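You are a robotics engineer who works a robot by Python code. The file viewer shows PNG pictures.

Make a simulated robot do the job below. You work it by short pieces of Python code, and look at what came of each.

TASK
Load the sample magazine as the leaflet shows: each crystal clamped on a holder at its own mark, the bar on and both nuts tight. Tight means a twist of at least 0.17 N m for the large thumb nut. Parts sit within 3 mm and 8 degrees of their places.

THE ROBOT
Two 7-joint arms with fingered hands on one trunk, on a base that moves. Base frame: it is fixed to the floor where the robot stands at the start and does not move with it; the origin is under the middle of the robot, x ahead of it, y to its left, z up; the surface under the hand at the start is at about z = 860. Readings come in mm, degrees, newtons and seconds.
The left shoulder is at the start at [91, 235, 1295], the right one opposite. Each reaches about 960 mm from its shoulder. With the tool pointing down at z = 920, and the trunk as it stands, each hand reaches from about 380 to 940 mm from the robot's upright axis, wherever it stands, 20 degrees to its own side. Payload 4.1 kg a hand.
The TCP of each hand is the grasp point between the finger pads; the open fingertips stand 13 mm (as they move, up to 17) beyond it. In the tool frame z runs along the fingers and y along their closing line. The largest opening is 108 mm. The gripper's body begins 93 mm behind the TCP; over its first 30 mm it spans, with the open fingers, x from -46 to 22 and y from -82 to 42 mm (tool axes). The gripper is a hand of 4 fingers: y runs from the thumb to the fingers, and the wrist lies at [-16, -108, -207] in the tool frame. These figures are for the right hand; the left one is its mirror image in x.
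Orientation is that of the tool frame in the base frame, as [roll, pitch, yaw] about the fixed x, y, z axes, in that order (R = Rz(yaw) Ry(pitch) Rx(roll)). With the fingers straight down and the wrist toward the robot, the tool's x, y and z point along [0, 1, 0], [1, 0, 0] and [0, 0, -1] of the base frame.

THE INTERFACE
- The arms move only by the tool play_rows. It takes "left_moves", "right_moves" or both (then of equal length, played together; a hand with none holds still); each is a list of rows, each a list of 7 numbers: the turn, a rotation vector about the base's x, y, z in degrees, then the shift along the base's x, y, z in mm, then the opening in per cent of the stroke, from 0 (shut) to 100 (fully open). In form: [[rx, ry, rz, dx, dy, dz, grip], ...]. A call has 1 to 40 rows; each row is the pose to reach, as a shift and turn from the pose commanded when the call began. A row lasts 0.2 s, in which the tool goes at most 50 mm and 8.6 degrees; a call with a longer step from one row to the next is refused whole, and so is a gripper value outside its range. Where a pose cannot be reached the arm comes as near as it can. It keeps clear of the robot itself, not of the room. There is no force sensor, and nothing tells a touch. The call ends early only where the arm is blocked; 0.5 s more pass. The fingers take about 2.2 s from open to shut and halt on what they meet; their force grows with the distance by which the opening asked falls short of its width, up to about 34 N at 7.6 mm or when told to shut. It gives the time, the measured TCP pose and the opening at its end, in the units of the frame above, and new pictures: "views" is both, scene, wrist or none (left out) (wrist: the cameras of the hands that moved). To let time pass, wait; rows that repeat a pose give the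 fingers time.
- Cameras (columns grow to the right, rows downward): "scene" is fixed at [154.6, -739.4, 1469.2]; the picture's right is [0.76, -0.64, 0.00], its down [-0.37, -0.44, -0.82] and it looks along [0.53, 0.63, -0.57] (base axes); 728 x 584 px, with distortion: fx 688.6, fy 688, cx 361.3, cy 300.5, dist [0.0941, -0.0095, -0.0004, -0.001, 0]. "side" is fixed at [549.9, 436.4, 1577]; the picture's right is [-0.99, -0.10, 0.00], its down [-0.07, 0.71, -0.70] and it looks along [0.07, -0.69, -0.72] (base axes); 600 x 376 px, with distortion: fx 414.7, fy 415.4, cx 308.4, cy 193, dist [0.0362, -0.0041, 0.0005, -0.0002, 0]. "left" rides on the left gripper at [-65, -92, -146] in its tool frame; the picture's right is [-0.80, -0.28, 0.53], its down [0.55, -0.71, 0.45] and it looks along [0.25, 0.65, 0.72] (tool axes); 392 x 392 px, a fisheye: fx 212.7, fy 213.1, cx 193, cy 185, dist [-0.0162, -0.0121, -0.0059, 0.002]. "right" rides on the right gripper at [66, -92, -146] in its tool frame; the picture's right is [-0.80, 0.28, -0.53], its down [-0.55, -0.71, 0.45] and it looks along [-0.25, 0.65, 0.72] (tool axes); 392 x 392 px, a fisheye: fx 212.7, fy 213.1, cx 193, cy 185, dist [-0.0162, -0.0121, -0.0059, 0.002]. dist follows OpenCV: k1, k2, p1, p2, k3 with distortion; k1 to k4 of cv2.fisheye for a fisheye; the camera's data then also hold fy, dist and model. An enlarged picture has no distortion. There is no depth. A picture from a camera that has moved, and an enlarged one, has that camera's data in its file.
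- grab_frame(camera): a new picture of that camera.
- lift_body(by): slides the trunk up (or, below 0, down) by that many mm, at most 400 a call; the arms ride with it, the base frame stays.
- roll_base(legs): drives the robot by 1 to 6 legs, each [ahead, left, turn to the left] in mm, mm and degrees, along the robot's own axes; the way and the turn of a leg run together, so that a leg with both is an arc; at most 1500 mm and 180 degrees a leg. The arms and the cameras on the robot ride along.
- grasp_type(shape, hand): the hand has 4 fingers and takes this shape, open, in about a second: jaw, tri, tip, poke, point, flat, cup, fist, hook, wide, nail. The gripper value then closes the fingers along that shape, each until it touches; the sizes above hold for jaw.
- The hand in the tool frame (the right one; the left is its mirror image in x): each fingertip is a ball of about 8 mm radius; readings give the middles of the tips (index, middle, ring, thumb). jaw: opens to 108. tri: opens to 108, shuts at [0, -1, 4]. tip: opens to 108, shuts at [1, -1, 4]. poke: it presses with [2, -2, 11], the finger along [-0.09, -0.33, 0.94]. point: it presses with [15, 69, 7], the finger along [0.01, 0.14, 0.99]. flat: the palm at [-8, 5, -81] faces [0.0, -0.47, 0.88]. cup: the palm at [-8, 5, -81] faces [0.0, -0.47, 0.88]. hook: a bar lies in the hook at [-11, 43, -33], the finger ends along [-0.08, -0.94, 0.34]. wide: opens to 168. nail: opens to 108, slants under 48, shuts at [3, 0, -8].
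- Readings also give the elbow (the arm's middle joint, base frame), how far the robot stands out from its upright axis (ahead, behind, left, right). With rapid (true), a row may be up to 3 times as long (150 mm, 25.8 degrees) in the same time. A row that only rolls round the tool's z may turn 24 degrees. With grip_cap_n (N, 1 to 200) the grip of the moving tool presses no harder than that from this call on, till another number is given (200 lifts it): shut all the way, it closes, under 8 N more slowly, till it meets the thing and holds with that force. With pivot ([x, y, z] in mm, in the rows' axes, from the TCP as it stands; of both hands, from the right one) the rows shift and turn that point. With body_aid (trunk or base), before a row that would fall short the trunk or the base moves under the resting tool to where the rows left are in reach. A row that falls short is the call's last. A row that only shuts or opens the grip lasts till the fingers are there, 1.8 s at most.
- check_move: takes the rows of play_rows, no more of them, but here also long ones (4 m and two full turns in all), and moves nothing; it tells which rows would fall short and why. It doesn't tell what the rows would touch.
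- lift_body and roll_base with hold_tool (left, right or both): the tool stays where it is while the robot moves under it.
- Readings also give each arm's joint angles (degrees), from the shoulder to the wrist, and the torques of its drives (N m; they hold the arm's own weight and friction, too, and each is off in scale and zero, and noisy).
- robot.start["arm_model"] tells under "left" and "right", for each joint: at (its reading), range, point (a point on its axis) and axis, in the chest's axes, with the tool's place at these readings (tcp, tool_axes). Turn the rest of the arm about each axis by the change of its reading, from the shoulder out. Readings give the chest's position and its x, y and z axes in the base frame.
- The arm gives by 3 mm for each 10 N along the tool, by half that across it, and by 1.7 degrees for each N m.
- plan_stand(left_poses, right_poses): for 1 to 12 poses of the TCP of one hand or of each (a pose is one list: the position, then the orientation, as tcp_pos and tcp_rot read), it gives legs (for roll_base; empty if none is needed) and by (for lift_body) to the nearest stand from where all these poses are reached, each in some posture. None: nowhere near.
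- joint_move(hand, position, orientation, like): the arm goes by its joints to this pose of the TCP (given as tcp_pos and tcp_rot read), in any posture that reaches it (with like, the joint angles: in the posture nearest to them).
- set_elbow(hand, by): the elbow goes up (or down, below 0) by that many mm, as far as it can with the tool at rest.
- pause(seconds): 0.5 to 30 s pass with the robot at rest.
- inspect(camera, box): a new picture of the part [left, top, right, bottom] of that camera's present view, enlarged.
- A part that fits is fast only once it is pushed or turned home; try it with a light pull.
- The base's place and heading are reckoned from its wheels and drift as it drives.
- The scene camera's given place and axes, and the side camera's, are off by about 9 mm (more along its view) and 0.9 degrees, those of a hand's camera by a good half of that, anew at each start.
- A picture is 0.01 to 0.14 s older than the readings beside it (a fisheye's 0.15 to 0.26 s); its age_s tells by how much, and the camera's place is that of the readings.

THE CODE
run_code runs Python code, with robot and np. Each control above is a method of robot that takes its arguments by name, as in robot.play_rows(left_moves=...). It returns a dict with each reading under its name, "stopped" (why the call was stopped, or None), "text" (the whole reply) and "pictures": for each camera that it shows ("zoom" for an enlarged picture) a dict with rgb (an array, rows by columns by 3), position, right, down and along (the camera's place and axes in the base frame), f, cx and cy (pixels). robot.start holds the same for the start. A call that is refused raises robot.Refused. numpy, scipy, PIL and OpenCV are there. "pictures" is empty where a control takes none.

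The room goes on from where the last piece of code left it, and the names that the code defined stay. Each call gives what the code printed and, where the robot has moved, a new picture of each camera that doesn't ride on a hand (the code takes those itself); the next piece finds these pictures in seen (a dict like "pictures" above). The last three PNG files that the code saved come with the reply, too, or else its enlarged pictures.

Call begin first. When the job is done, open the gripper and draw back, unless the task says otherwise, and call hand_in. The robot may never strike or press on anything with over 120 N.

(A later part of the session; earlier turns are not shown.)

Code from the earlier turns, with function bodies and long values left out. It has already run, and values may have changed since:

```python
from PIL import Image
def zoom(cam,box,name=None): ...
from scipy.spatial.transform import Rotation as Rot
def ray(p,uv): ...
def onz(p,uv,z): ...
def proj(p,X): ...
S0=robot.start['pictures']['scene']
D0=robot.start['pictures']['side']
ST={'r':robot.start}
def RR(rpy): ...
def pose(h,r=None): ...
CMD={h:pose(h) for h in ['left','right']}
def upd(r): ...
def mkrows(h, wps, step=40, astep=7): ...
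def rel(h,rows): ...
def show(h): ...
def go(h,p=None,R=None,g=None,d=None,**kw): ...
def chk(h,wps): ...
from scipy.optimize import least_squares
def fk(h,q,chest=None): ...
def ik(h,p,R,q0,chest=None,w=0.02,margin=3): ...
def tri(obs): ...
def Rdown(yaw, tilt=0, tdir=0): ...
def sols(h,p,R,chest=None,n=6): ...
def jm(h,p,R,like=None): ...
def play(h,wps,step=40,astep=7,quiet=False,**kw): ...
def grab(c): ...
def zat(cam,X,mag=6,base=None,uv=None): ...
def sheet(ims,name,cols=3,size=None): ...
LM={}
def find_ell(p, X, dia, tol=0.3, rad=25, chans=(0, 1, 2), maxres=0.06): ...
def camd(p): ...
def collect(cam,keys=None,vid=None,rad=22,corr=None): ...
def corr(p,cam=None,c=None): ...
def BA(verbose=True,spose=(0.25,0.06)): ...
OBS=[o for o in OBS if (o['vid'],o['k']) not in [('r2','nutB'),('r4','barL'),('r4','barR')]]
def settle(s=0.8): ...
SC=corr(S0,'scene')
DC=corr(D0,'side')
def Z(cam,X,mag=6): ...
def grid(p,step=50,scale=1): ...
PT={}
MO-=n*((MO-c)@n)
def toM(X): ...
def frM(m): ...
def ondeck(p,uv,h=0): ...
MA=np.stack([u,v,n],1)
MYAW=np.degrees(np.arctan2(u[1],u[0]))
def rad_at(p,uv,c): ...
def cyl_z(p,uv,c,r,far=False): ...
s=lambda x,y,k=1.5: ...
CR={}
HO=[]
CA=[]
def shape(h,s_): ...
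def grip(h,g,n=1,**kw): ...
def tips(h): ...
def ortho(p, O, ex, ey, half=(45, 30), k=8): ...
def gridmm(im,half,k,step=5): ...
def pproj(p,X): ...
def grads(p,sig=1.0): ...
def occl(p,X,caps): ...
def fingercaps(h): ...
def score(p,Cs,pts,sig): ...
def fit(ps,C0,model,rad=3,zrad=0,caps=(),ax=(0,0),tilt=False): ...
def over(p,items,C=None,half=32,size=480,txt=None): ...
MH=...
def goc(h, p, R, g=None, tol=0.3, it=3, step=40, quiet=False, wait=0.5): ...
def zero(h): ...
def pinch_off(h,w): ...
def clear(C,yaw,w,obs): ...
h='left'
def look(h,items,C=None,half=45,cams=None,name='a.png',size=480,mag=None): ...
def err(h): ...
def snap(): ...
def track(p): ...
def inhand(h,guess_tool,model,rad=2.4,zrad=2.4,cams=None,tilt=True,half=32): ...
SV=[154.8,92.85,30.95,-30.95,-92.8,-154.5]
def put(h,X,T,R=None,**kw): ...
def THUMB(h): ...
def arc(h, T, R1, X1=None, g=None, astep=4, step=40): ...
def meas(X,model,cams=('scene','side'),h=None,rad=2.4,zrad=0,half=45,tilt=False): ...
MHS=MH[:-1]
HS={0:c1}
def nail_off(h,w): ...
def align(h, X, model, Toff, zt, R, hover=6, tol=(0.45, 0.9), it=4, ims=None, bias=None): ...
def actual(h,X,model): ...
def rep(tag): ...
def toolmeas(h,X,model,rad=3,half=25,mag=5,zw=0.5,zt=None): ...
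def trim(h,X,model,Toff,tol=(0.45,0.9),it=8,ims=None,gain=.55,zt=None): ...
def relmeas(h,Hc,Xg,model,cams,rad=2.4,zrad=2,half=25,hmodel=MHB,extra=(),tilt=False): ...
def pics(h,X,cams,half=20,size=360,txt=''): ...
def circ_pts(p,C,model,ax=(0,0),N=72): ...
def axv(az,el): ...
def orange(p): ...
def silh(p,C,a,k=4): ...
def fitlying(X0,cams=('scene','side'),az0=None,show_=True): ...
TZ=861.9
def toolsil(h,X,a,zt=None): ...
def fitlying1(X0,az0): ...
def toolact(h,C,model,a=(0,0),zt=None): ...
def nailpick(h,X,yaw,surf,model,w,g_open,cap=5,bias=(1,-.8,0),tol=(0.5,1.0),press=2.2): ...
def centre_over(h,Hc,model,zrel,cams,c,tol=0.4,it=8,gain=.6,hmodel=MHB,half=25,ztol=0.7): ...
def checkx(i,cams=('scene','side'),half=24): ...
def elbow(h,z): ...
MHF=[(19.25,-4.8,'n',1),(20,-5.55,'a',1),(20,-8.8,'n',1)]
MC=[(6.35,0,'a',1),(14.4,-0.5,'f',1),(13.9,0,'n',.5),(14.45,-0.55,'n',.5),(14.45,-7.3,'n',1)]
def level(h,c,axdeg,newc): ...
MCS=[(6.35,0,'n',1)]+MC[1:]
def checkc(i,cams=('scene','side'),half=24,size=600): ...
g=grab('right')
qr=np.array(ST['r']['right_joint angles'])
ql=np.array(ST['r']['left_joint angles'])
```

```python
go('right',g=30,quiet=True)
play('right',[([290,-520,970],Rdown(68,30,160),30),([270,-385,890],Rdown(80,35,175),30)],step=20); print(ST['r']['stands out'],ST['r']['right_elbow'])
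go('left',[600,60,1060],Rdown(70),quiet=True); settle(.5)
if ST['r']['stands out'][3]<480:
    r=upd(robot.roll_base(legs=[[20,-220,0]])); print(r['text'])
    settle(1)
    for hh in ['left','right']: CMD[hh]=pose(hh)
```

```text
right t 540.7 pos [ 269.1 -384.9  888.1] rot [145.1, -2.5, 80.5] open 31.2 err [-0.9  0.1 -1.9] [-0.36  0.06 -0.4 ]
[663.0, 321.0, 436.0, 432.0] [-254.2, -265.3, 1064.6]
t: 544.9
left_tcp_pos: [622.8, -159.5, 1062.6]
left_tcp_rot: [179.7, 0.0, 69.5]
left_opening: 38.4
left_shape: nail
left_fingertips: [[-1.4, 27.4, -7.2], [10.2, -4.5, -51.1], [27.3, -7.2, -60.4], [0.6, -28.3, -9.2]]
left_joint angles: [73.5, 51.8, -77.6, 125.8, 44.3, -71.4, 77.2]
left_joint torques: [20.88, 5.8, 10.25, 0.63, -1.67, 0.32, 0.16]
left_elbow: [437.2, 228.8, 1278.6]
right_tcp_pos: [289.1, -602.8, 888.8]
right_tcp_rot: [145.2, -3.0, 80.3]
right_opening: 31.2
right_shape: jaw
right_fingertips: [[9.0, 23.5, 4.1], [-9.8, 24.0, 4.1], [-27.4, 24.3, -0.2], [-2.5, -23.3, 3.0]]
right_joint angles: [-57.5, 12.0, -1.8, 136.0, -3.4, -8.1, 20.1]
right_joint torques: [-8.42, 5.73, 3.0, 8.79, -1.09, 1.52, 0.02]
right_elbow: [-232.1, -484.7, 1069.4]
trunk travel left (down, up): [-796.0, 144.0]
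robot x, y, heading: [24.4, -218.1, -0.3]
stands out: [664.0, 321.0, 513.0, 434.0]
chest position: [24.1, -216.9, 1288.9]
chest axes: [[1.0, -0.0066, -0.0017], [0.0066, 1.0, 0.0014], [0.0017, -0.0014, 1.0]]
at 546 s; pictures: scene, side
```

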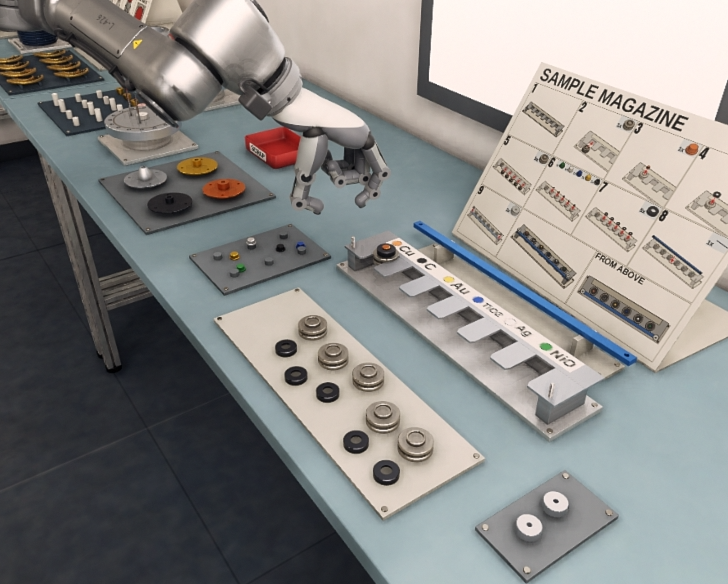

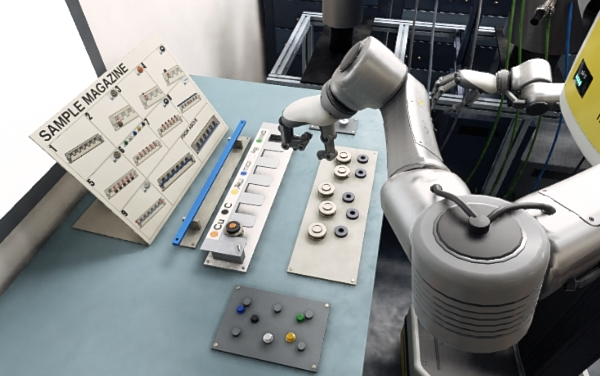

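```python
print(grab('scene')['position'],S0['position'])
jm(h,[630,-160,1040],Rdown(70),ST['r']['left_joint angles']); elbow(h,1200)
OLD=list(OBS); OBS=[]; ims=[]
views=[([660,-130,1000],Rdown(80)),([690,-250,980],Rdown(65)),([640,-380,990],Rdown(60)),([680,-330,980],Rdown(85)),([700,-40,990],Rdown(70))]
for i,(p,R_) in enumerate(views):
    go(h,p,R_,quiet=True); settle(); print(err(h),ST['r']['left_elbow'])
    ims+=collect('left',vid=f'm{i}',corr=corr,rad=12)
sheet(ims,'a.png',cols=9)
def resid(x,obs):
    Q=Rot.from_rotvec(np.radians([0,0,x[3]])); c0=np.array([750,-250,900.]); out=[]
    for o in obs:
        p=corr(o['p'],'left'); Xn=Q.apply(LM[o['k']]-c0)+c0+x[:3]
        out.append(np.cross(Xn-p['position'],ray(p,o['uv'])[0]))
    return np.array(out)
s_=least_squares(lambda x:resid(x,OBS).ravel(),np.zeros(4),loss='soft_l1',f_scale=.7); print(s_.x); print([(o['vid'],o['k'],round(float(e),1)) for o,e in zip(OBS,np.linalg.norm(resid(s_.x,OBS),axis=1))])
s0=least_squares(lambda x:resid(x,[o for o in OLD if o['cam']=='left']).ravel(),np.zeros(4),loss='soft_l1',f_scale=.7); print('old',s0.x)
```

```text
[ 154.6 -739.4 1469.2] [ 154.6 -739.4 1469.2]
left t 546.7 pos [ 630.8 -158.1 1040. ] rot [-179.7, 0.0, 70.0] open 38.4 err [0.8 1.9 0. ] [ 0.1   0.28 -0.  ]
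[70.0, 49.6, -77.0, 123.1, 41.7, -71.8, 75.9] [437.6, 220.5, 1258.4]
elbow [422.7, 215.2, 1189.0] [60.6, 45.1, -64.3, 122.6, 40.3, -80.0, 67.6] None
[-2.7  1.2 -0.7] [415.9, 216.3, 1164.4]
[-4.4 -0.6  0.1] [454.5, 121.8, 1160.6]
[-1.6 -1.5  1.6] [470.8, 16.9, 1165.0]
[ 1.2 -0.5 -0.9] [463.1, 17.8, 1149.0]
[-0.1 -0.3 -1.2] [380.7, 273.6, 1191.5]
[ 1.13 -3.19  0.66 -0.25]
[('m0', 'NiO', 1.5), ('m0', 'C', 1.4), ('m0', 'Au', 1.2), ('m0', 'Ti', 1.4), ('m0', 'barR', 1.4), ('m1', 'NiO', 2.3), ('m1', 'Cu', 2.4), ('m1', 'C', 2.4), ('m1', 'barR', 2.5), ('m1', 'barL', 2.4), ('m2', 'C', 0.2), ('m2', 'Au', 0.2), ('m2', 'Ti', 0.1), ('m2', 'nutA', 0.2), ('m2', 'nutB', 0.1), ('m2', 'barR', 0.1), ('m2', 'barL', 0.6), ('m3', 'NiO', 1.0), ('m3', 'Cu', 0.7), ('m3', 'C', 0.7), ('m3', 'barR', 1.2), ('m4', 'NiO', 0.7), ('m4', 'Cu', 1.0), ('m4', 'C', 0.3), ('m4', 'Au', 0.2), ('m4', 'Ti', 0.3), ('m4', 'barR', 0.7)]
old [ 0.14 -0.08  0.18  0.03]
at 559 s; pictures: scene, side, a.png
```

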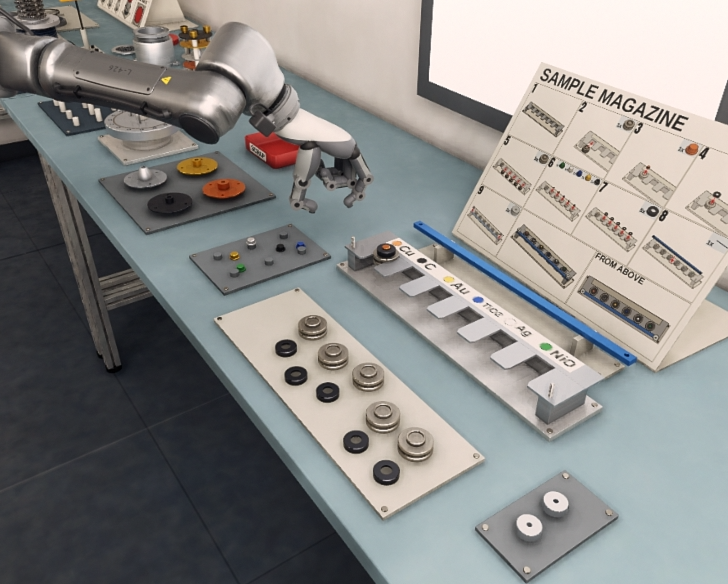

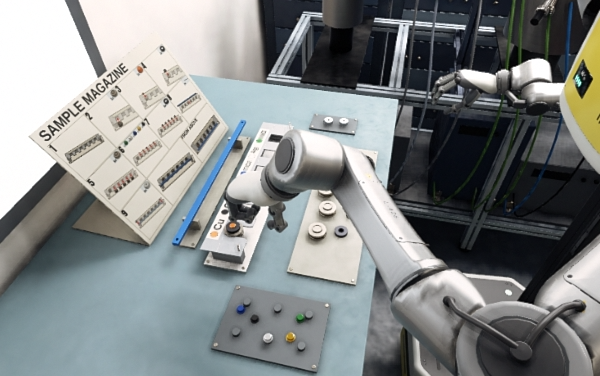

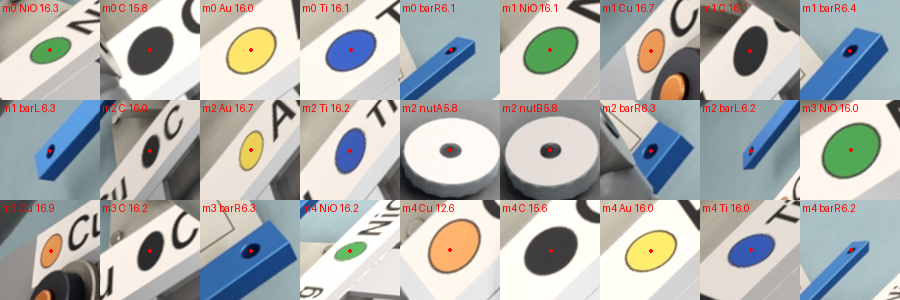

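```python
WQ=Rot.from_euler('z',-0.26,degrees=True); Wc=np.array([750,-250,900.]); Wt=np.array([1.0,-3.1,0.0])
def W(X): return WQ.apply(np.array(X,float)-Wc)+Wc+Wt
_corr=corr
def corr(p,cam=None,c=None):
    cam=cam or p['cam']; q=_corr(p,cam,c)
    if cam in('scene','side'):
        q['position']=W(q['position'])
        for k in('right','down','along'): q[k]=WQ.apply(q[k])
    return q
SC=corr(S0,'scene'); DC=corr(D0,'side')
for D_ in (LM,CR,HS,PT):
    for k in D_: D_[k]=W(D_[k])
HO=[W(x) for x in HO]; CA=[W(x) for x in CA]; MO=W(MO); MA=WQ.as_matrix()@MA; MYAW-=0.26; RM=Rdown(90+MYAW); RT=Rdown(90+MYAW,20,MYAW+180)
go(h,[620,60,1020],Rdown(70),quiet=True); shape(h,'tip'); grip(h,47)
def survey(hs,cs):
    for i in hs:
        c,sc=fit([Z('scene',HO[i])],HO[i],MH,rad=1.6); print('H',i,c-HO[i],round(sc,2)); 
    for i in cs:
        c,sc=fit([Z('scene',CA[i])],CA[i],MC,rad=1.6); print('C',i,c-CA[i],round(sc,2))
survey(range(1,6),range(1,6))
for i in range(1,6):
    obs=[(HO[j],20) for j in range(i+1,6)]+[(CA[j],14.4) for j in range(1,6)]
    print(i,[(y,round(float(clear(HO[i],y,50,obs)),1)) for y in range(30,131,10)])
```

```text
H 1 [-0.09  0.1   0.  ] 1.46
H 2 [-0.07 -0.03  0.  ] 1.44
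H 3 [0.01 0.1  0.  ] 1.39
H 4 [0.   0.05 0.  ] 1.41
H 5 [-0.06  0.04  0.  ] 1.44
C 1 [-0.21 -0.02  0.  ] 1.49
C 2 [-0.09  0.03  0.  ] 1.53
C 3 [-0.06  0.04  0.  ] 1.54
C 4 [-0.03  0.02  0.  ] 1.54
C 5 [-0.04  0.05  0.  ] 1.55
1 [(30, 22.3), (40, 23.0), (50, 17.2), (60, 11.0), (70, 4.9), (80, -0.6), (90, -4.6), (100, -5.9), (110, -3.9), (120, 0.6), (130, 6.3)]
2 [(30, 3.4), (40, 8.7), (50, 12.4), (60, 6.8), (70, 2.1), (80, -0.6), (90, -0.6), (100, 2.1), (110, 6.8), (120, 9.0), (130, 6.7)]
3 [(30, 16.9), (40, 10.8), (50, 5.1), (60, 0.4), (70, -2.3), (80, -2.0), (90, 1.0), (100, 5.8), (110, 11.6), (120, 17.8), (130, 13.3)]
4 [(30, 3.2), (40, 9.3), (50, 12.6), (60, 6.5), (70, 0.3), (80, -5.4), (90, -9.8), (100, -10.8), (110, -7.7), (120, -2.4), (130, 3.7)]
5 [(30, 10.9), (40, 9.1), (50, 9.7), (60, 8.0), (70, 1.9), (80, -3.5), (90, -7.3), (100, -7.8), (110, -4.8), (120, 0.3), (130, 6.2)]
at 563 s; pictures: scene, side, 1256_zoom.png, 1257_zoom.png, 1258_zoom.png
```

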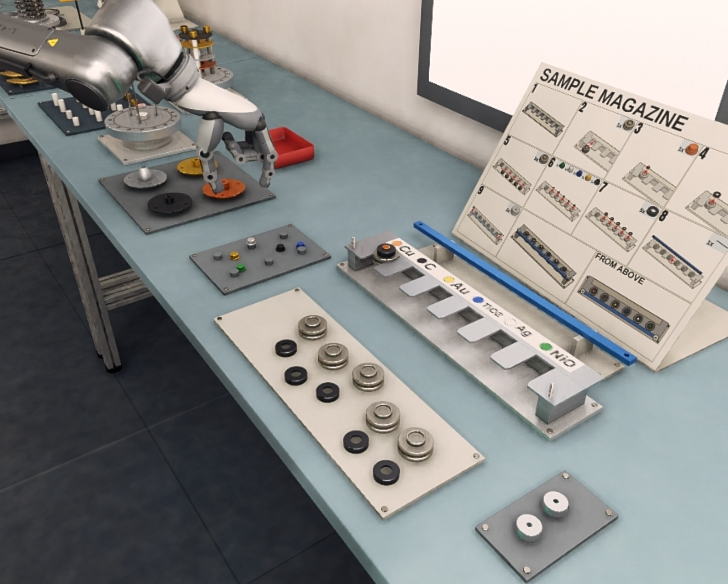

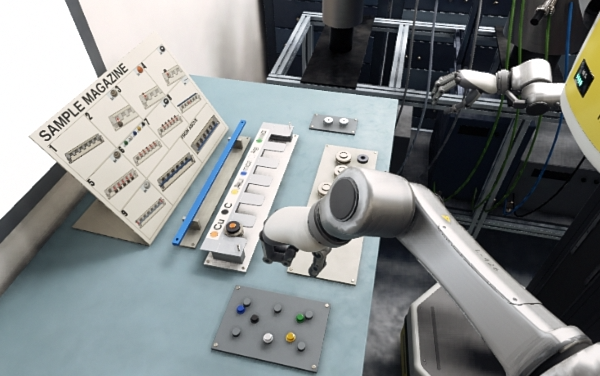

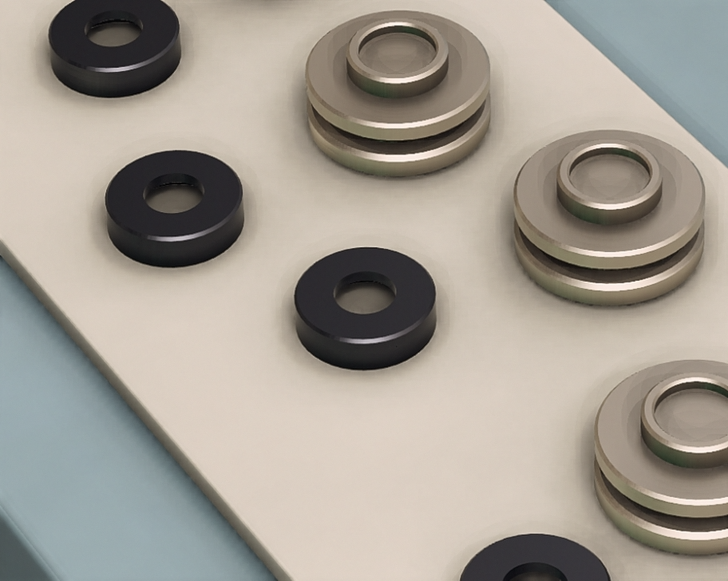

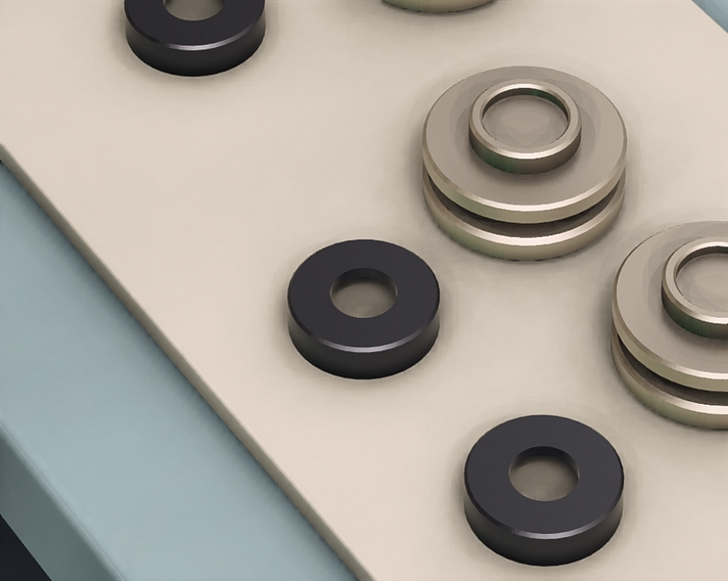

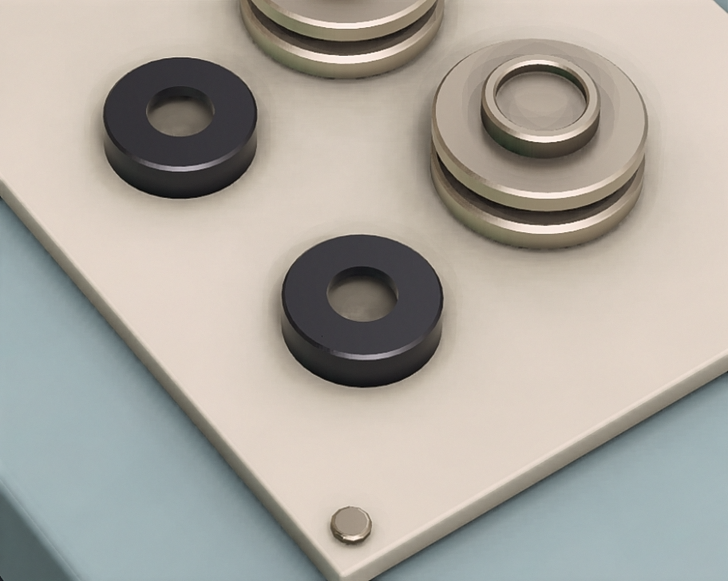

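```python
def holder_pick(i,yaw):
    c,sc=fit([Z('scene',HO[i])],HO[i],MH,rad=1.6)
    if sc<1.2: raise RuntimeError('holder not where expected %.2f'%sc)
    for j in range(1,6):
        if abs(CA[j][1]-HO[i][1])<70:
            _,s2=fit([Z('scene',CA[j])],CA[j],MC,rad=.8)
            if s2<1.2: raise RuntimeError('cap %d moved or hidden %.2f'%(j,s2))
    R=Rdown(yaw); Po=pinch_off(h,40); Pg=HO[i]+[0,0,-9.5]-R.apply(Po)+[1,-.3,0]
    go(h,Pg+[0,0,70],R,g=47,quiet=True); elbow(h,1170); go(h,Pg+[0,0,22],step=15,quiet=True)
    T,c,sc,im=toolmeas(h,HO[i],MH,mag=4,half=35); e=T[:2]-Po[:2]; print('hover off',e,round(sc,2))
    if sc<.8 or np.abs(e).max()>3.4: raise RuntimeError('check')
    Pg+=R.apply([e[0],e[1],0])*.6
    go(h,Pg+[0,0,4],step=6,quiet=True); go(h,Pg,step=2,quiet=True)
    ims=[]; trim(h,HO[i],MH,Po,tol=(1.0,2.5),it=4,ims=ims)
    grip(h,39); r=grip(h,0,grip_cap_n=12); r=settle(.5); print('opening',r[h+'_opening'])
    if not 29<r[h+'_opening']<38: raise RuntimeError('grip')
    go(h,d=[0,0,8],step=4,quiet=True); go(h,d=[0,0,32],step=10,quiet=True)
    return ims
def held3(h,T,model,rad=2.4,zrad=1.6,half=42):
    P,R=CMD[h]; C=P+R.apply(T); caps=fingercaps(h)
    pS,pD,pH=Z('scene',C),Z('side',C),Z(h,C,4)
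    c,sc,ax=fit([pS,pD],C,model,rad=rad,zrad=zrad,caps=caps,tilt=True)
    X,Tn,Wt_=circ_pts(pD,c,model,ax); sd=score(pD,c,(X,Tn,Wt_),1.)[0]
    c2,sc2,ax2=fit([pS,pH],C,model,rad=rad,zrad=zrad,caps=caps,tilt=True)
    print('  scene+side',toM(c),'side score %.2f'%sd,np.degrees(ax),'| scene+hand',toM(c2),np.degrees(ax2),'| by reading',toM(pose(h)[0]+R.apply(T)))
    if sd<0.55:
        zz=(c2[2]+C[2]+(pose(h)[0]+R.apply(T))[2])/3; d=c2-pS['position']; c=pS['position']+d*(zz-pS['position'][2])/d[2]; ax=ax2
    return c,ax,[over(p,[(c,model,ax)],half=half,txt=p['cam']) for p in (pS,pD,pH)]
def holder_front(i):
    HT=np.array([1.3,-.5,-6.3])
    put(h,frM([-105,SV[i],24]),HT,RM,step=15,astep=4,quiet=True); put(h,frM([-90,SV[i],10.6]),HT,step=6,quiet=True); put(h,frM([-76,SV[i],10.6]),HT,step=4,quiet=True); settle(.6)
    c,ax,ims=held3(h,HT,MH,rad=3.2,zrad=2)
    return RM.inv().apply(c-CMD[h][0]),ims
ims=holder_pick(1,55); HT,im2=holder_front(1); print(HT)
sheet(ims+im2,'a.png',cols=2)
```

```text
hover off [-1.31  0.04] 1.2
  trim 0 off in tool [-0.15 -2.03] score 0.94 read err [-1.09  0.33  1.23]
opening 36.7
  scene+side [-73.3   91.76  10.16] side score 1.20 [0.56 0.99] | scene+hand [-74.24  90.71  11.02] [0.39 1.85] | by reading [-75.74  91.95  10.2 ]
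[ 0.21  2.2  -5.86]
at 580 s; pictures: scene, side, a.png
```

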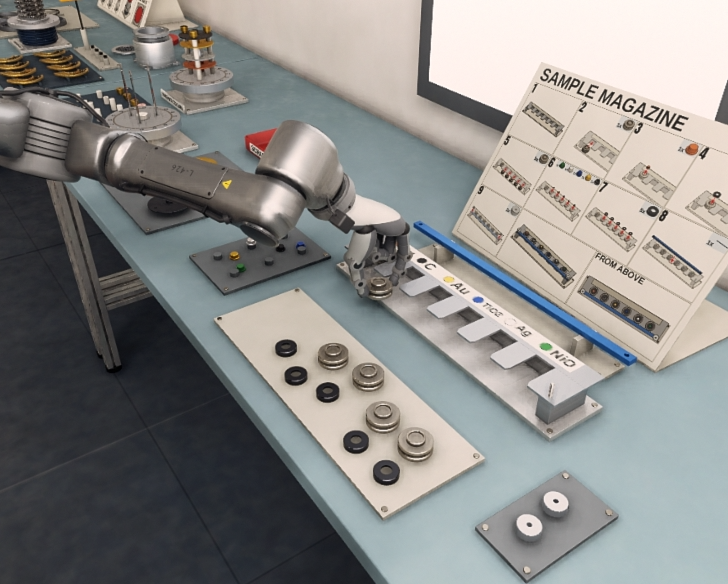

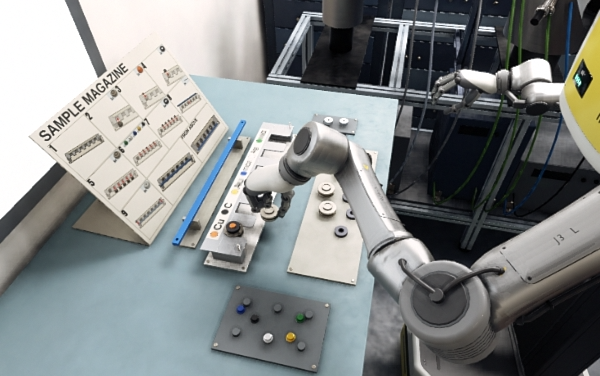

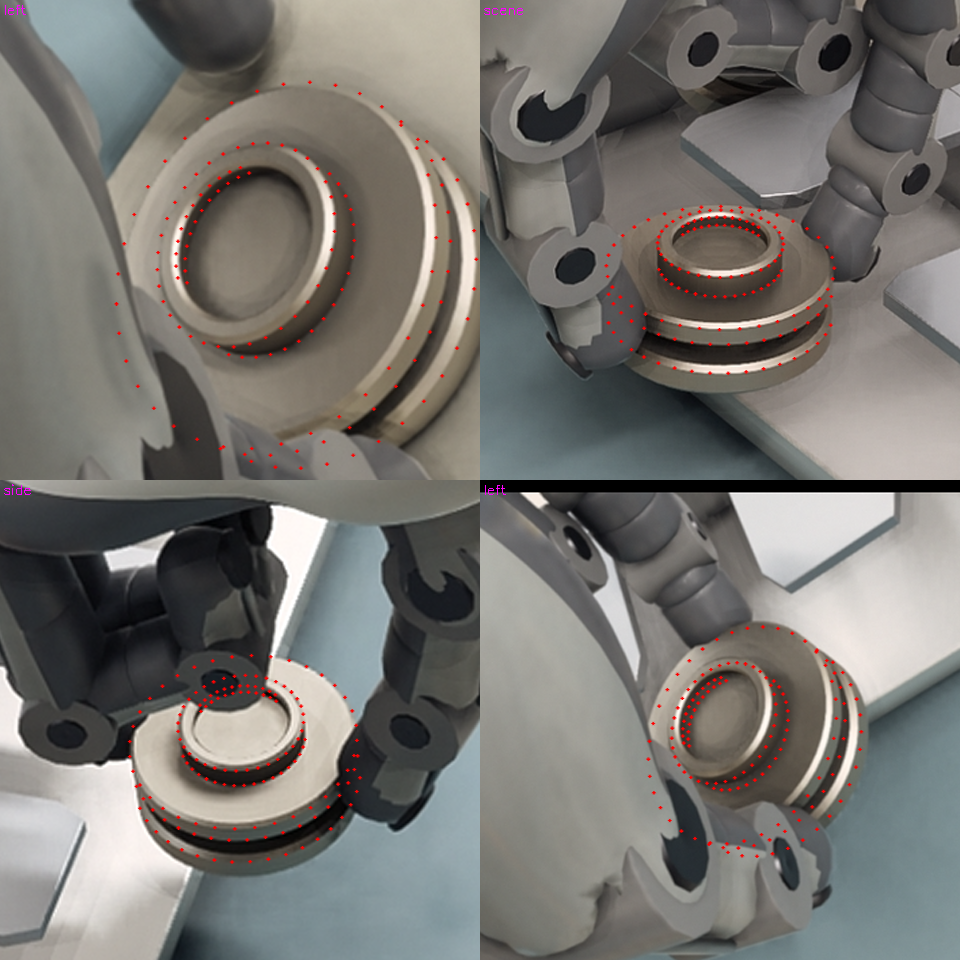

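```python
def holder_in(i,HT):
    put(h,frM([-68,SV[i],10.6]),HT,step=3,quiet=True); put(h,frM([-55,SV[i],10.6]),HT,step=2,quiet=True); settle(.5)
    c,ax,ims=held3(h,HT,MH,rad=2.8,zrad=2); m=toM(c)
    if abs(m[0]+55)>2.2 or abs(m[2]-10.6)>1.3 or np.degrees(np.hypot(*ax))>3.5: sheet(ims,'a.png'); raise RuntimeError('entry')
    uu=-39+min(HT[1],1.5)
    put(h,frM([uu,SV[i],10.5]),HT,step=2,quiet=True); settle(.5)
    c,ax,ims=held3(h,HT,MHS,rad=2.8,zrad=1.2); m=toM(c)
    if m[0]<-42.5: sheet(ims,'a.png'); raise RuntimeError('not in')
    go(h,d=[0,0,-.5],quiet=True); grip(h,40,n=2)
    th=toM(CMD[h][0]+CMD[h][1].apply(THUMB(h)))
    arc(h,THUMB(h),RT,frM([th[0]-1.5,SV[i],1.8])); arc(h,THUMB(h),RT,frM([-39.5,SV[i],1.8]),step=2); settle(.5)
    c,_=meas(frM([-15,SV[i],10.2]),MHS,cams=['scene'],h=h,rad=3.2)
    if toM(c)[0]<-15.3:
        arc(h,THUMB(h),RT,frM([-37.5,SV[i],1.8]),step=1); settle(.5); c,_=meas(frM([-15,SV[i],10.2]),MHS,cams=['scene'],h=h,rad=3.2)
    arc(h,THUMB(h),RT,frM([-50,SV[i],1.8]),step=4); go(h,d=[0,0,50],step=15,quiet=True)
    go(h,[640,max(CMD[h][0][1]+70,-250),1000],Rdown(65),g=47,quiet=True); settle(.5)
    c,im2=meas(frM([-14.7,SV[i],10.2]),MHS,cams=['scene'],rad=2.4,half=35); HS[i]=c
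    return ims[:1]+im2
ims=holder_in(1,HT)
sheet(ims,'a.png')
```

```text
scene+side [-55.33  91.7   10.28] side score 1.17 [0.75 1.05] | scene+hand [-54.19  92.9    9.17] [0.42 1.51] | by reading [-56.18  92.28  10.96]
  scene+side [-39.12  92.44  10.62] side score 1.16 [ 0.43 -0.11] | scene+hand [-40.18  91.14  11.69] [0.41 0.23] | by reading [-38.97  91.32  11.46]
seen at [ 765.31 -145.64  915.4 ] mag [-14.73  93.28  10.2 ] score 1.20 
seen at [ 765.29 -145.61  915.4 ] mag [-14.76  93.31  10.2 ] score 1.29
at 598 s; pictures: scene, side, a.png
```

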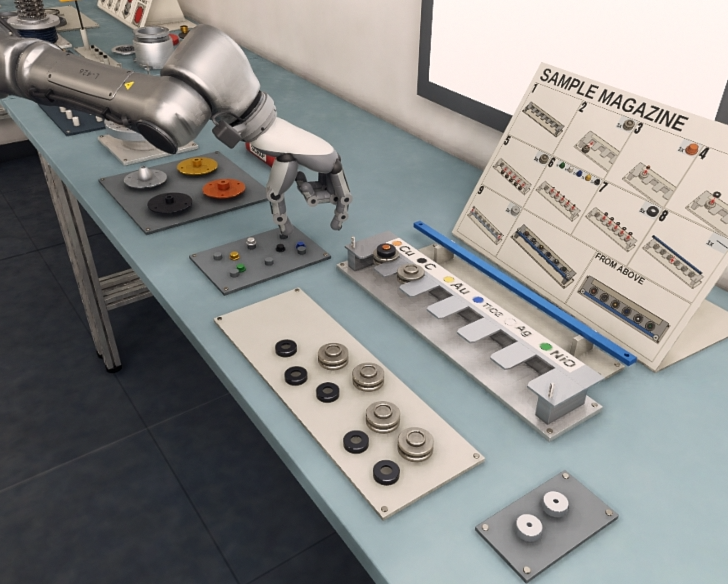

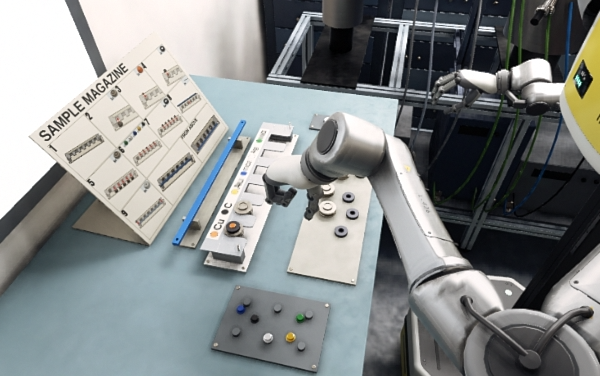

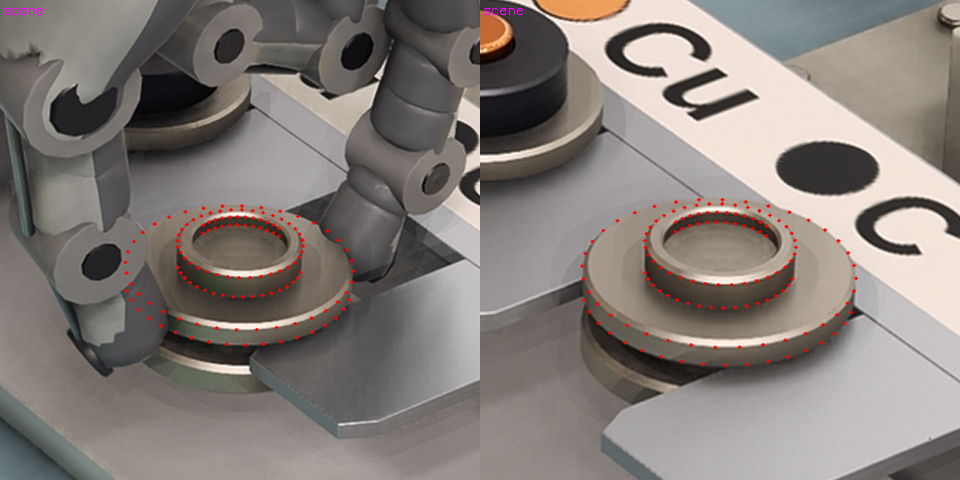

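```python
out=[]
for i,yw in [(2,50),(3,44)]:
    print('--- holder',i+1)
    ims=holder_pick(i,yw); HT,im2=holder_front(i); print(HT)
    out+=im2[:1]+holder_in(i,HT)
sheet(out,'a.png')
```

```text
--- holder 3
hover off [ 0.43 -0.81] 1.19
  trim 0 off in tool [-0.49 -0.39] score 1.03 read err [ 0.23 -0.71  0.41]
opening 33.0
  scene+side [-75.29  28.18   9.77] side score 1.29 [ 1.5  -4.52] | scene+hand [-73.94  28.23   9.18] [-1.08 -1.75] | by reading [-78.08  31.29   9.9 ]
[-1.47  0.21 -5.47]
  scene+side [-55.54  30.96   8.98] side score 1.20 [ 2.12 -0.06] | scene+hand [-55.28  31.85   9.18] [-0.32 -3.36] | by reading [-55.68  32.51  10.17]
Traceback (most recent call last):
  File "code80", line 6, in <module>
    out+=im2[:1]+holder_in(i,HT)
                 ~~~~~~~~~^^^^^^
  File "code79", line 5, in holder_in
    if abs(m[0]+55)>2.2 or abs(m[2]-10.6)>1.3 or np.degrees(np.hypot(*ax))>3.5: sheet(ims,'a.png'); raise RuntimeError('entry')
                                                                                                    ^^^^^^^^^^^^^^^^^^^^^^^^^^^
RuntimeError: entry
at 618 s; pictures: scene, side, a.png
```

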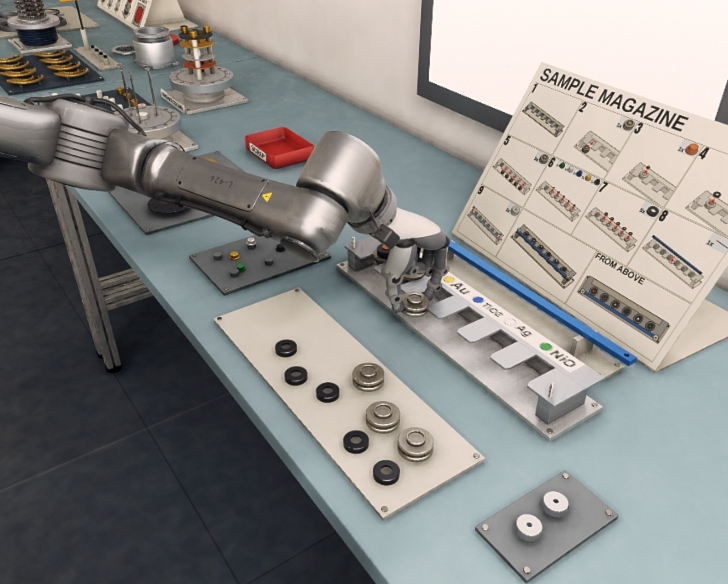

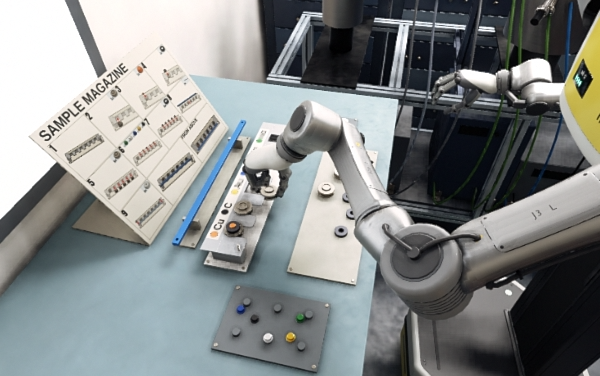

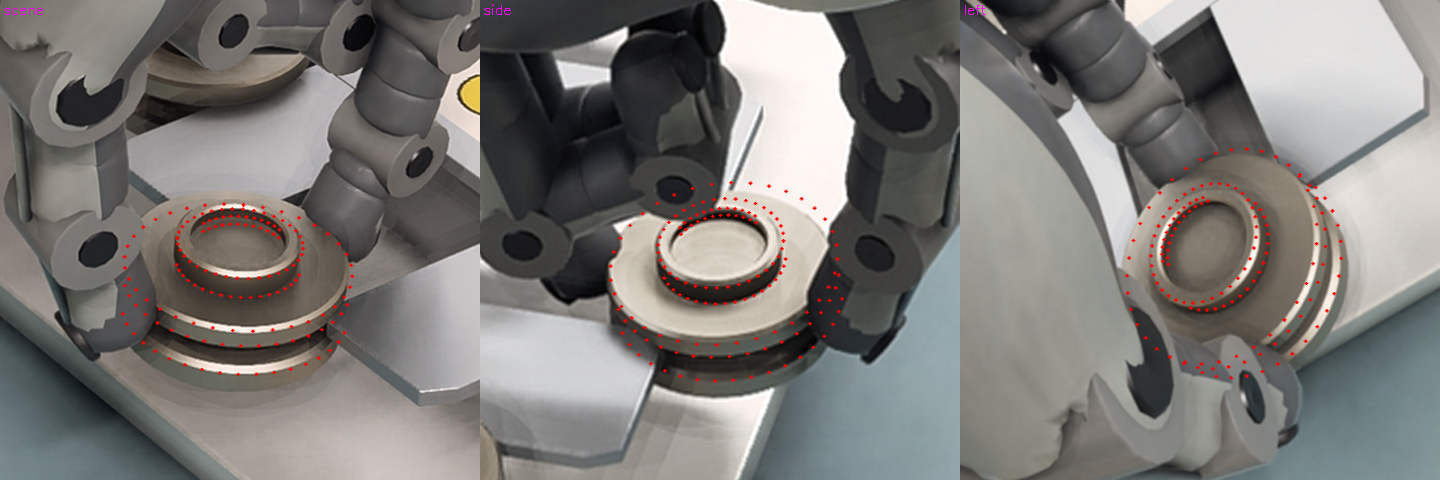

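```python
i=2
put(h,frM([-78,SV[i],10.6]),HT,step=3,quiet=True); settle(.5)
def fitt(ps,C,model,caps=(),tr=12,rad=2.4,zrad=1.6):
    best=None
    for a in np.arange(-tr,tr+1,4):
        ax=np.radians(MA[:2,:2]@[0,a])
        c,sc=fit(ps,C,model,rad=rad,zrad=zrad,caps=caps,ax=ax)
        if best is None or sc>best[1]: best=(c,sc,ax)
    return fit(ps,best[0],model,rad=.4,zrad=.4,caps=caps,ax=best[2],tilt=True)
C=CMD[h][0]+CMD[h][1].apply(HT); ps=[Z('scene',C),Z('side',C)]
c,sc,ax=fitt(ps,C,MH,fingercaps(h),tr=16); print(toM(c),sc,np.degrees(ax))
sheet([over(p,[(c,MH,ax)],half=35,size=600) for p in ps],'a.png')
```

```text
[-77.79  28.4    9.86] 1.4251466381935658 [ 0.28 -4.67]
at 620 s; pictures: scene, side, a.png
```

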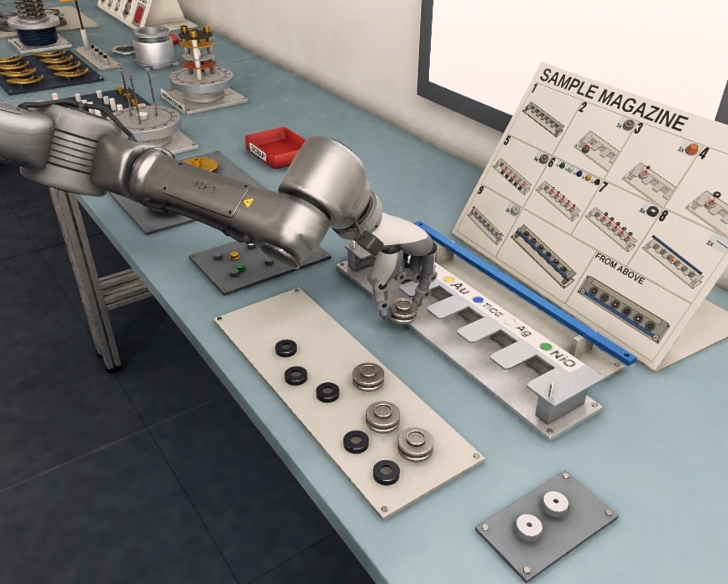

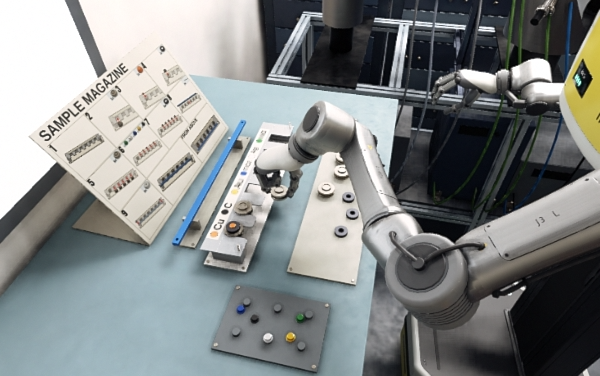

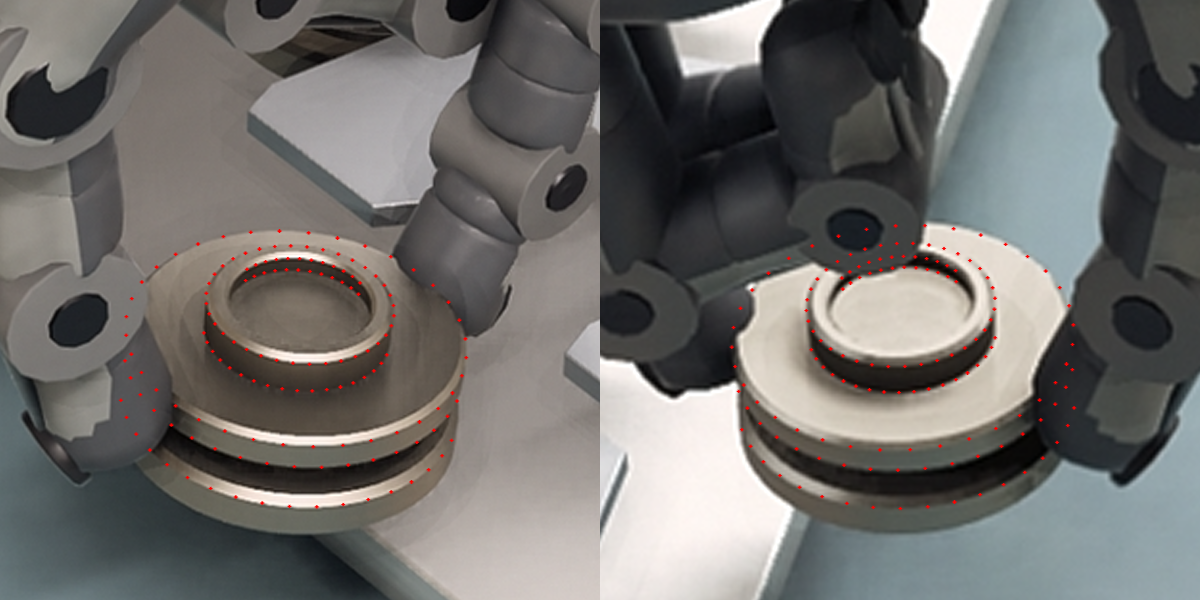

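```python
def held3(h,T,model,rad=2.4,zrad=1.6,half=42,tr=4):
    P,R=CMD[h]; C=P+R.apply(T); caps=fingercaps(h)
    pS,pD,pH=Z('scene',C),Z('side',C),Z(h,C,4)
    c,sc,ax=fitt([pS,pD],C,model,caps,tr,rad,zrad)
    sd=score(pD,c,circ_pts(pD,c,model,ax),1.)[0]
    print('  scene+side',toM(c),'score %.2f side %.2f'%(sc,sd),np.degrees(ax),'| by reading',toM(pose(h)[0]+R.apply(T)))
    if sd<0.55:
        c2,sc2,ax=fitt([pS,pH],C,model,caps,tr,rad,zrad)
        zz=(c2[2]+C[2]+(pose(h)[0]+R.apply(T))[2])/3; d=c2-pS['position']; c=pS['position']+d*(zz-pS['position'][2])/d[2]
        print('  scene+hand',toM(c2),'->',toM(c),np.degrees(ax))
    return c,ax,[over(p,[(c,model,ax)],half=half,txt=p['cam']) for p in (pS,pD,pH)]
def holder_level(i,c,ax):
    HT=CMD[h][1].inv().apply(c-CMD[h][0]); ims=[]
    for k in range(3):
        if k and np.degrees(np.hypot(*ax))<1.6: break
        level(h,c,np.degrees(ax),frM([-76,SV[i],10.6]))
        c,ax,ims=held3(h,HT,MH,rad=2.8,zrad=2); HT=CMD[h][1].inv().apply(c-CMD[h][0])
    return HT,ims
def holder_front(i):
    HT=np.array([0.8,0,-6.0])
    put(h,frM([-105,SV[i],24]),HT,RM,step=15,astep=4,quiet=True); put(h,frM([-90,SV[i],10.6]),HT,step=6,quiet=True); put(h,frM([-76,SV[i],10.6]),HT,step=4,quiet=True); settle(.6)
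    c,ax,ims=held3(h,HT,MH,rad=3.6,zrad=2,tr=8)
    if np.degrees(np.hypot(*ax))>1.6: return holder_level(i,c,ax)
    return RM.inv().apply(c-CMD[h][0]),ims
HT,im2=holder_level(2,c,ax); print(HT)
sheet(im2[:1]+holder_in(2,HT),'a.png')
```

```text
scene+side [-75.66  30.79  10.02] score 1.28 side 1.25 [ 0.01 -0.02] | by reading [-76.63  30.86   9.94]
[-4.14  0.76 -4.13]
  scene+side [-57.97  31.08  11.97] score 1.26 side 1.20 [-0.3  -0.46] | by reading [-56.32  31.26  11.35]
Traceback (most recent call last):
  File "code82", line 27, in <module>
    sheet(im2[:1]+holder_in(2,HT),'a.png')
                  ~~~~~~~~~^^^^^^
  File "code79", line 5, in holder_in
    if abs(m[0]+55)>2.2 or abs(m[2]-10.6)>1.3 or np.degrees(np.hypot(*ax))>3.5: sheet(ims,'a.png'); raise RuntimeError('entry')
                                                                                                    ^^^^^^^^^^^^^^^^^^^^^^^^^^^
RuntimeError: entry
at 626 s; pictures: scene, side, a.png
```

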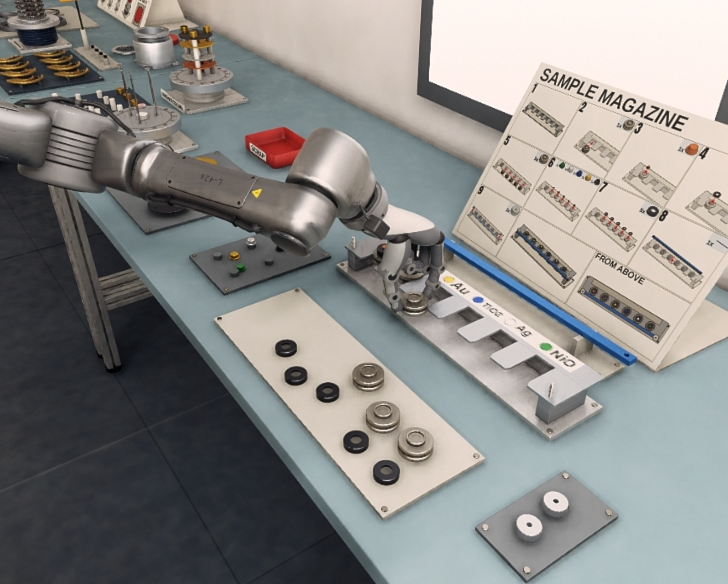

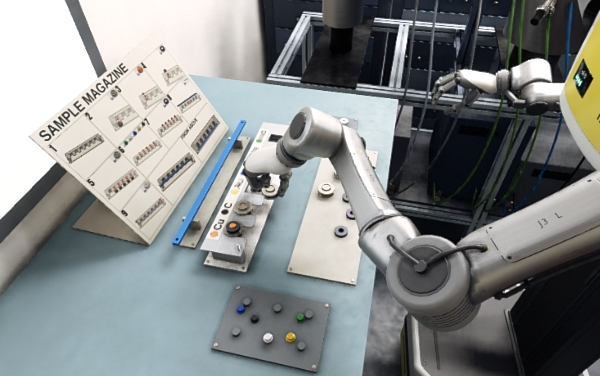

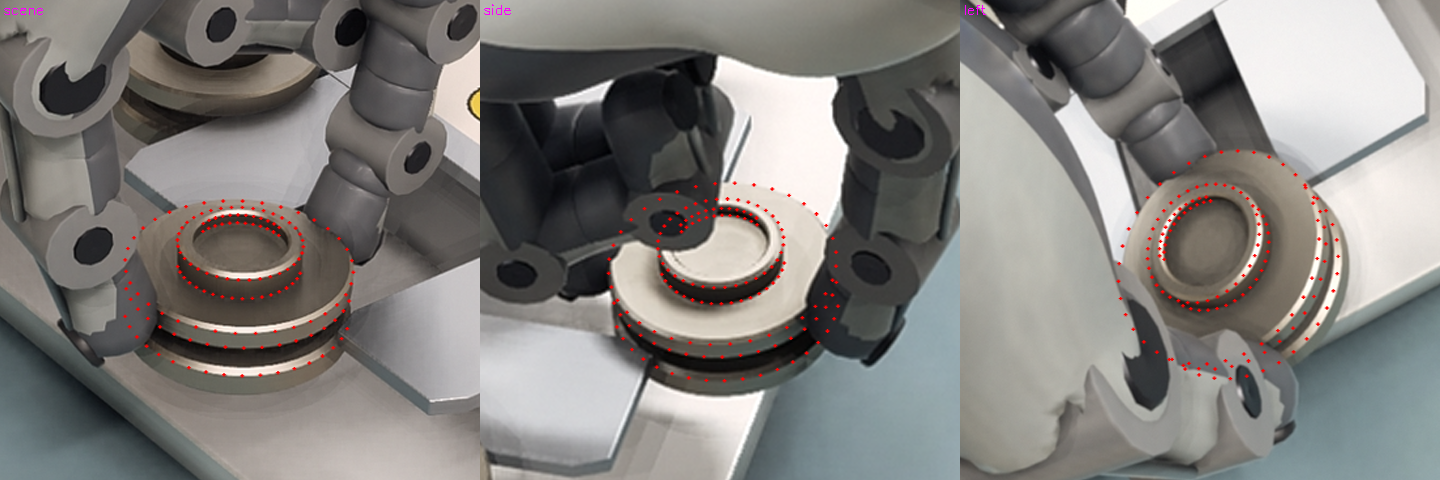

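```python
def holder_in(i,HT,start=True):
    if start: put(h,frM([-68,SV[i],10.6]),HT,step=3,quiet=True)
    for att in range(4):
        put(h,frM([-60.5,SV[i],10.6]),HT,step=2,quiet=True); settle(.5)
        for k in range(5):
            c,ax,ims=held3(h,HT,MH,rad=2.8,zrad=2,tr=0); m=toM(c)
            if abs(m[2]-10.6)<0.55 and abs(m[1]-SV[i])<1.3: break
            go(h,d=MA@np.array([0,SV[i]-m[1],10.6-m[2]])*.6,quiet=True); settle(.5)
        if np.degrees(np.hypot(*ax))>3: sheet(ims,'a.png'); raise RuntimeError('tilt')
        HT=CMD[h][1].inv().apply(c-CMD[h][0]); u0=m[0]
        go(h,d=MA[:,0]*7,step=1.5,quiet=True); settle(.5)
        c,ax,ims=held3(h,HT,MH,rad=3.6,zrad=2,tr=0); m=toM(c)
        if m[0]>-55.5 and abs(m[2]-10.6)<1.0: break
        HT=HT+CMD[h][1].inv().apply([0,0,(m[2]-10.6)*.5])
    else: sheet(ims,'a.png'); raise RuntimeError('entry')
    uu=-39+min(HT[1],1.5)
    put(h,frM([uu,SV[i],10.5]),HT,step=2,quiet=True); settle(.5)
    c,ax,ims=held3(h,HT,MHS,rad=2.8,zrad=1.2,tr=0); m=toM(c)
    if m[0]<-42.5: sheet(ims,'a.png'); raise RuntimeError('not in')
    go(h,d=[0,0,-.5],quiet=True); grip(h,40,n=2)
    th=toM(CMD[h][0]+CMD[h][1].apply(THUMB(h)))
    arc(h,THUMB(h),RT,frM([th[0]-1.5,SV[i],1.8])); arc(h,THUMB(h),RT,frM([-39.5,SV[i],1.8]),step=2); settle(.5)
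    c,_=meas(frM([-15,SV[i],10.2]),MHS,cams=['scene'],h=h,rad=3.2)
    if toM(c)[0]<-15.3:
        arc(h,THUMB(h),RT,frM([-37.5,SV[i],1.8]),step=1); settle(.5); c,_=meas(frM([-15,SV[i],10.2]),MHS,cams=['scene'],h=h,rad=3.2)
    arc(h,THUMB(h),RT,frM([-50,SV[i],1.8]),step=4); go(h,d=[0,0,50],step=15,quiet=True)
    go(h,[640,max(CMD[h][0][1]+70,-250),1000],Rdown(65),g=47,quiet=True); settle(.5)
    c,im2=meas(frM([-14.7,SV[i],10.2]),MHS,cams=['scene'],rad=2.4,half=35); HS[i]=c
    return ims[:1]+im2
HT=HT+CMD[h][1].inv().apply([0,0,1.0])
sheet(holder_in(2,HT,start=False),'a.png')
```

```text
scene+side [-61.04  30.75   9.73] score 1.27 side 1.21 [-0.16 -0.99] | by reading [-61.25  29.49  10.25]
  scene+side [-60.81  30.98  10.22] score 1.25 side 1.21 [ 0.4  -1.08] | by reading [-61.57  29.66  10.55]
  scene+side [-53.14  30.63  10.39] score 1.23 side 1.17 [ 0.37 -0.78] | by reading [-52.54  30.63   9.95]
  scene+side [-39.43  30.61  10.33] score 1.15 side 1.09 [-0.14 -0.52] | by reading [-39.81  30.17   8.85]
seen at [ 758.19 -206.98  915.4 ] mag [-14.85  31.53  10.2 ] score 1.25 
seen at [ 758.11 -207.16  915.4 ] mag [-14.92  31.35  10.2 ] score 1.34
at 645 s; pictures: scene, side, a.png
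```

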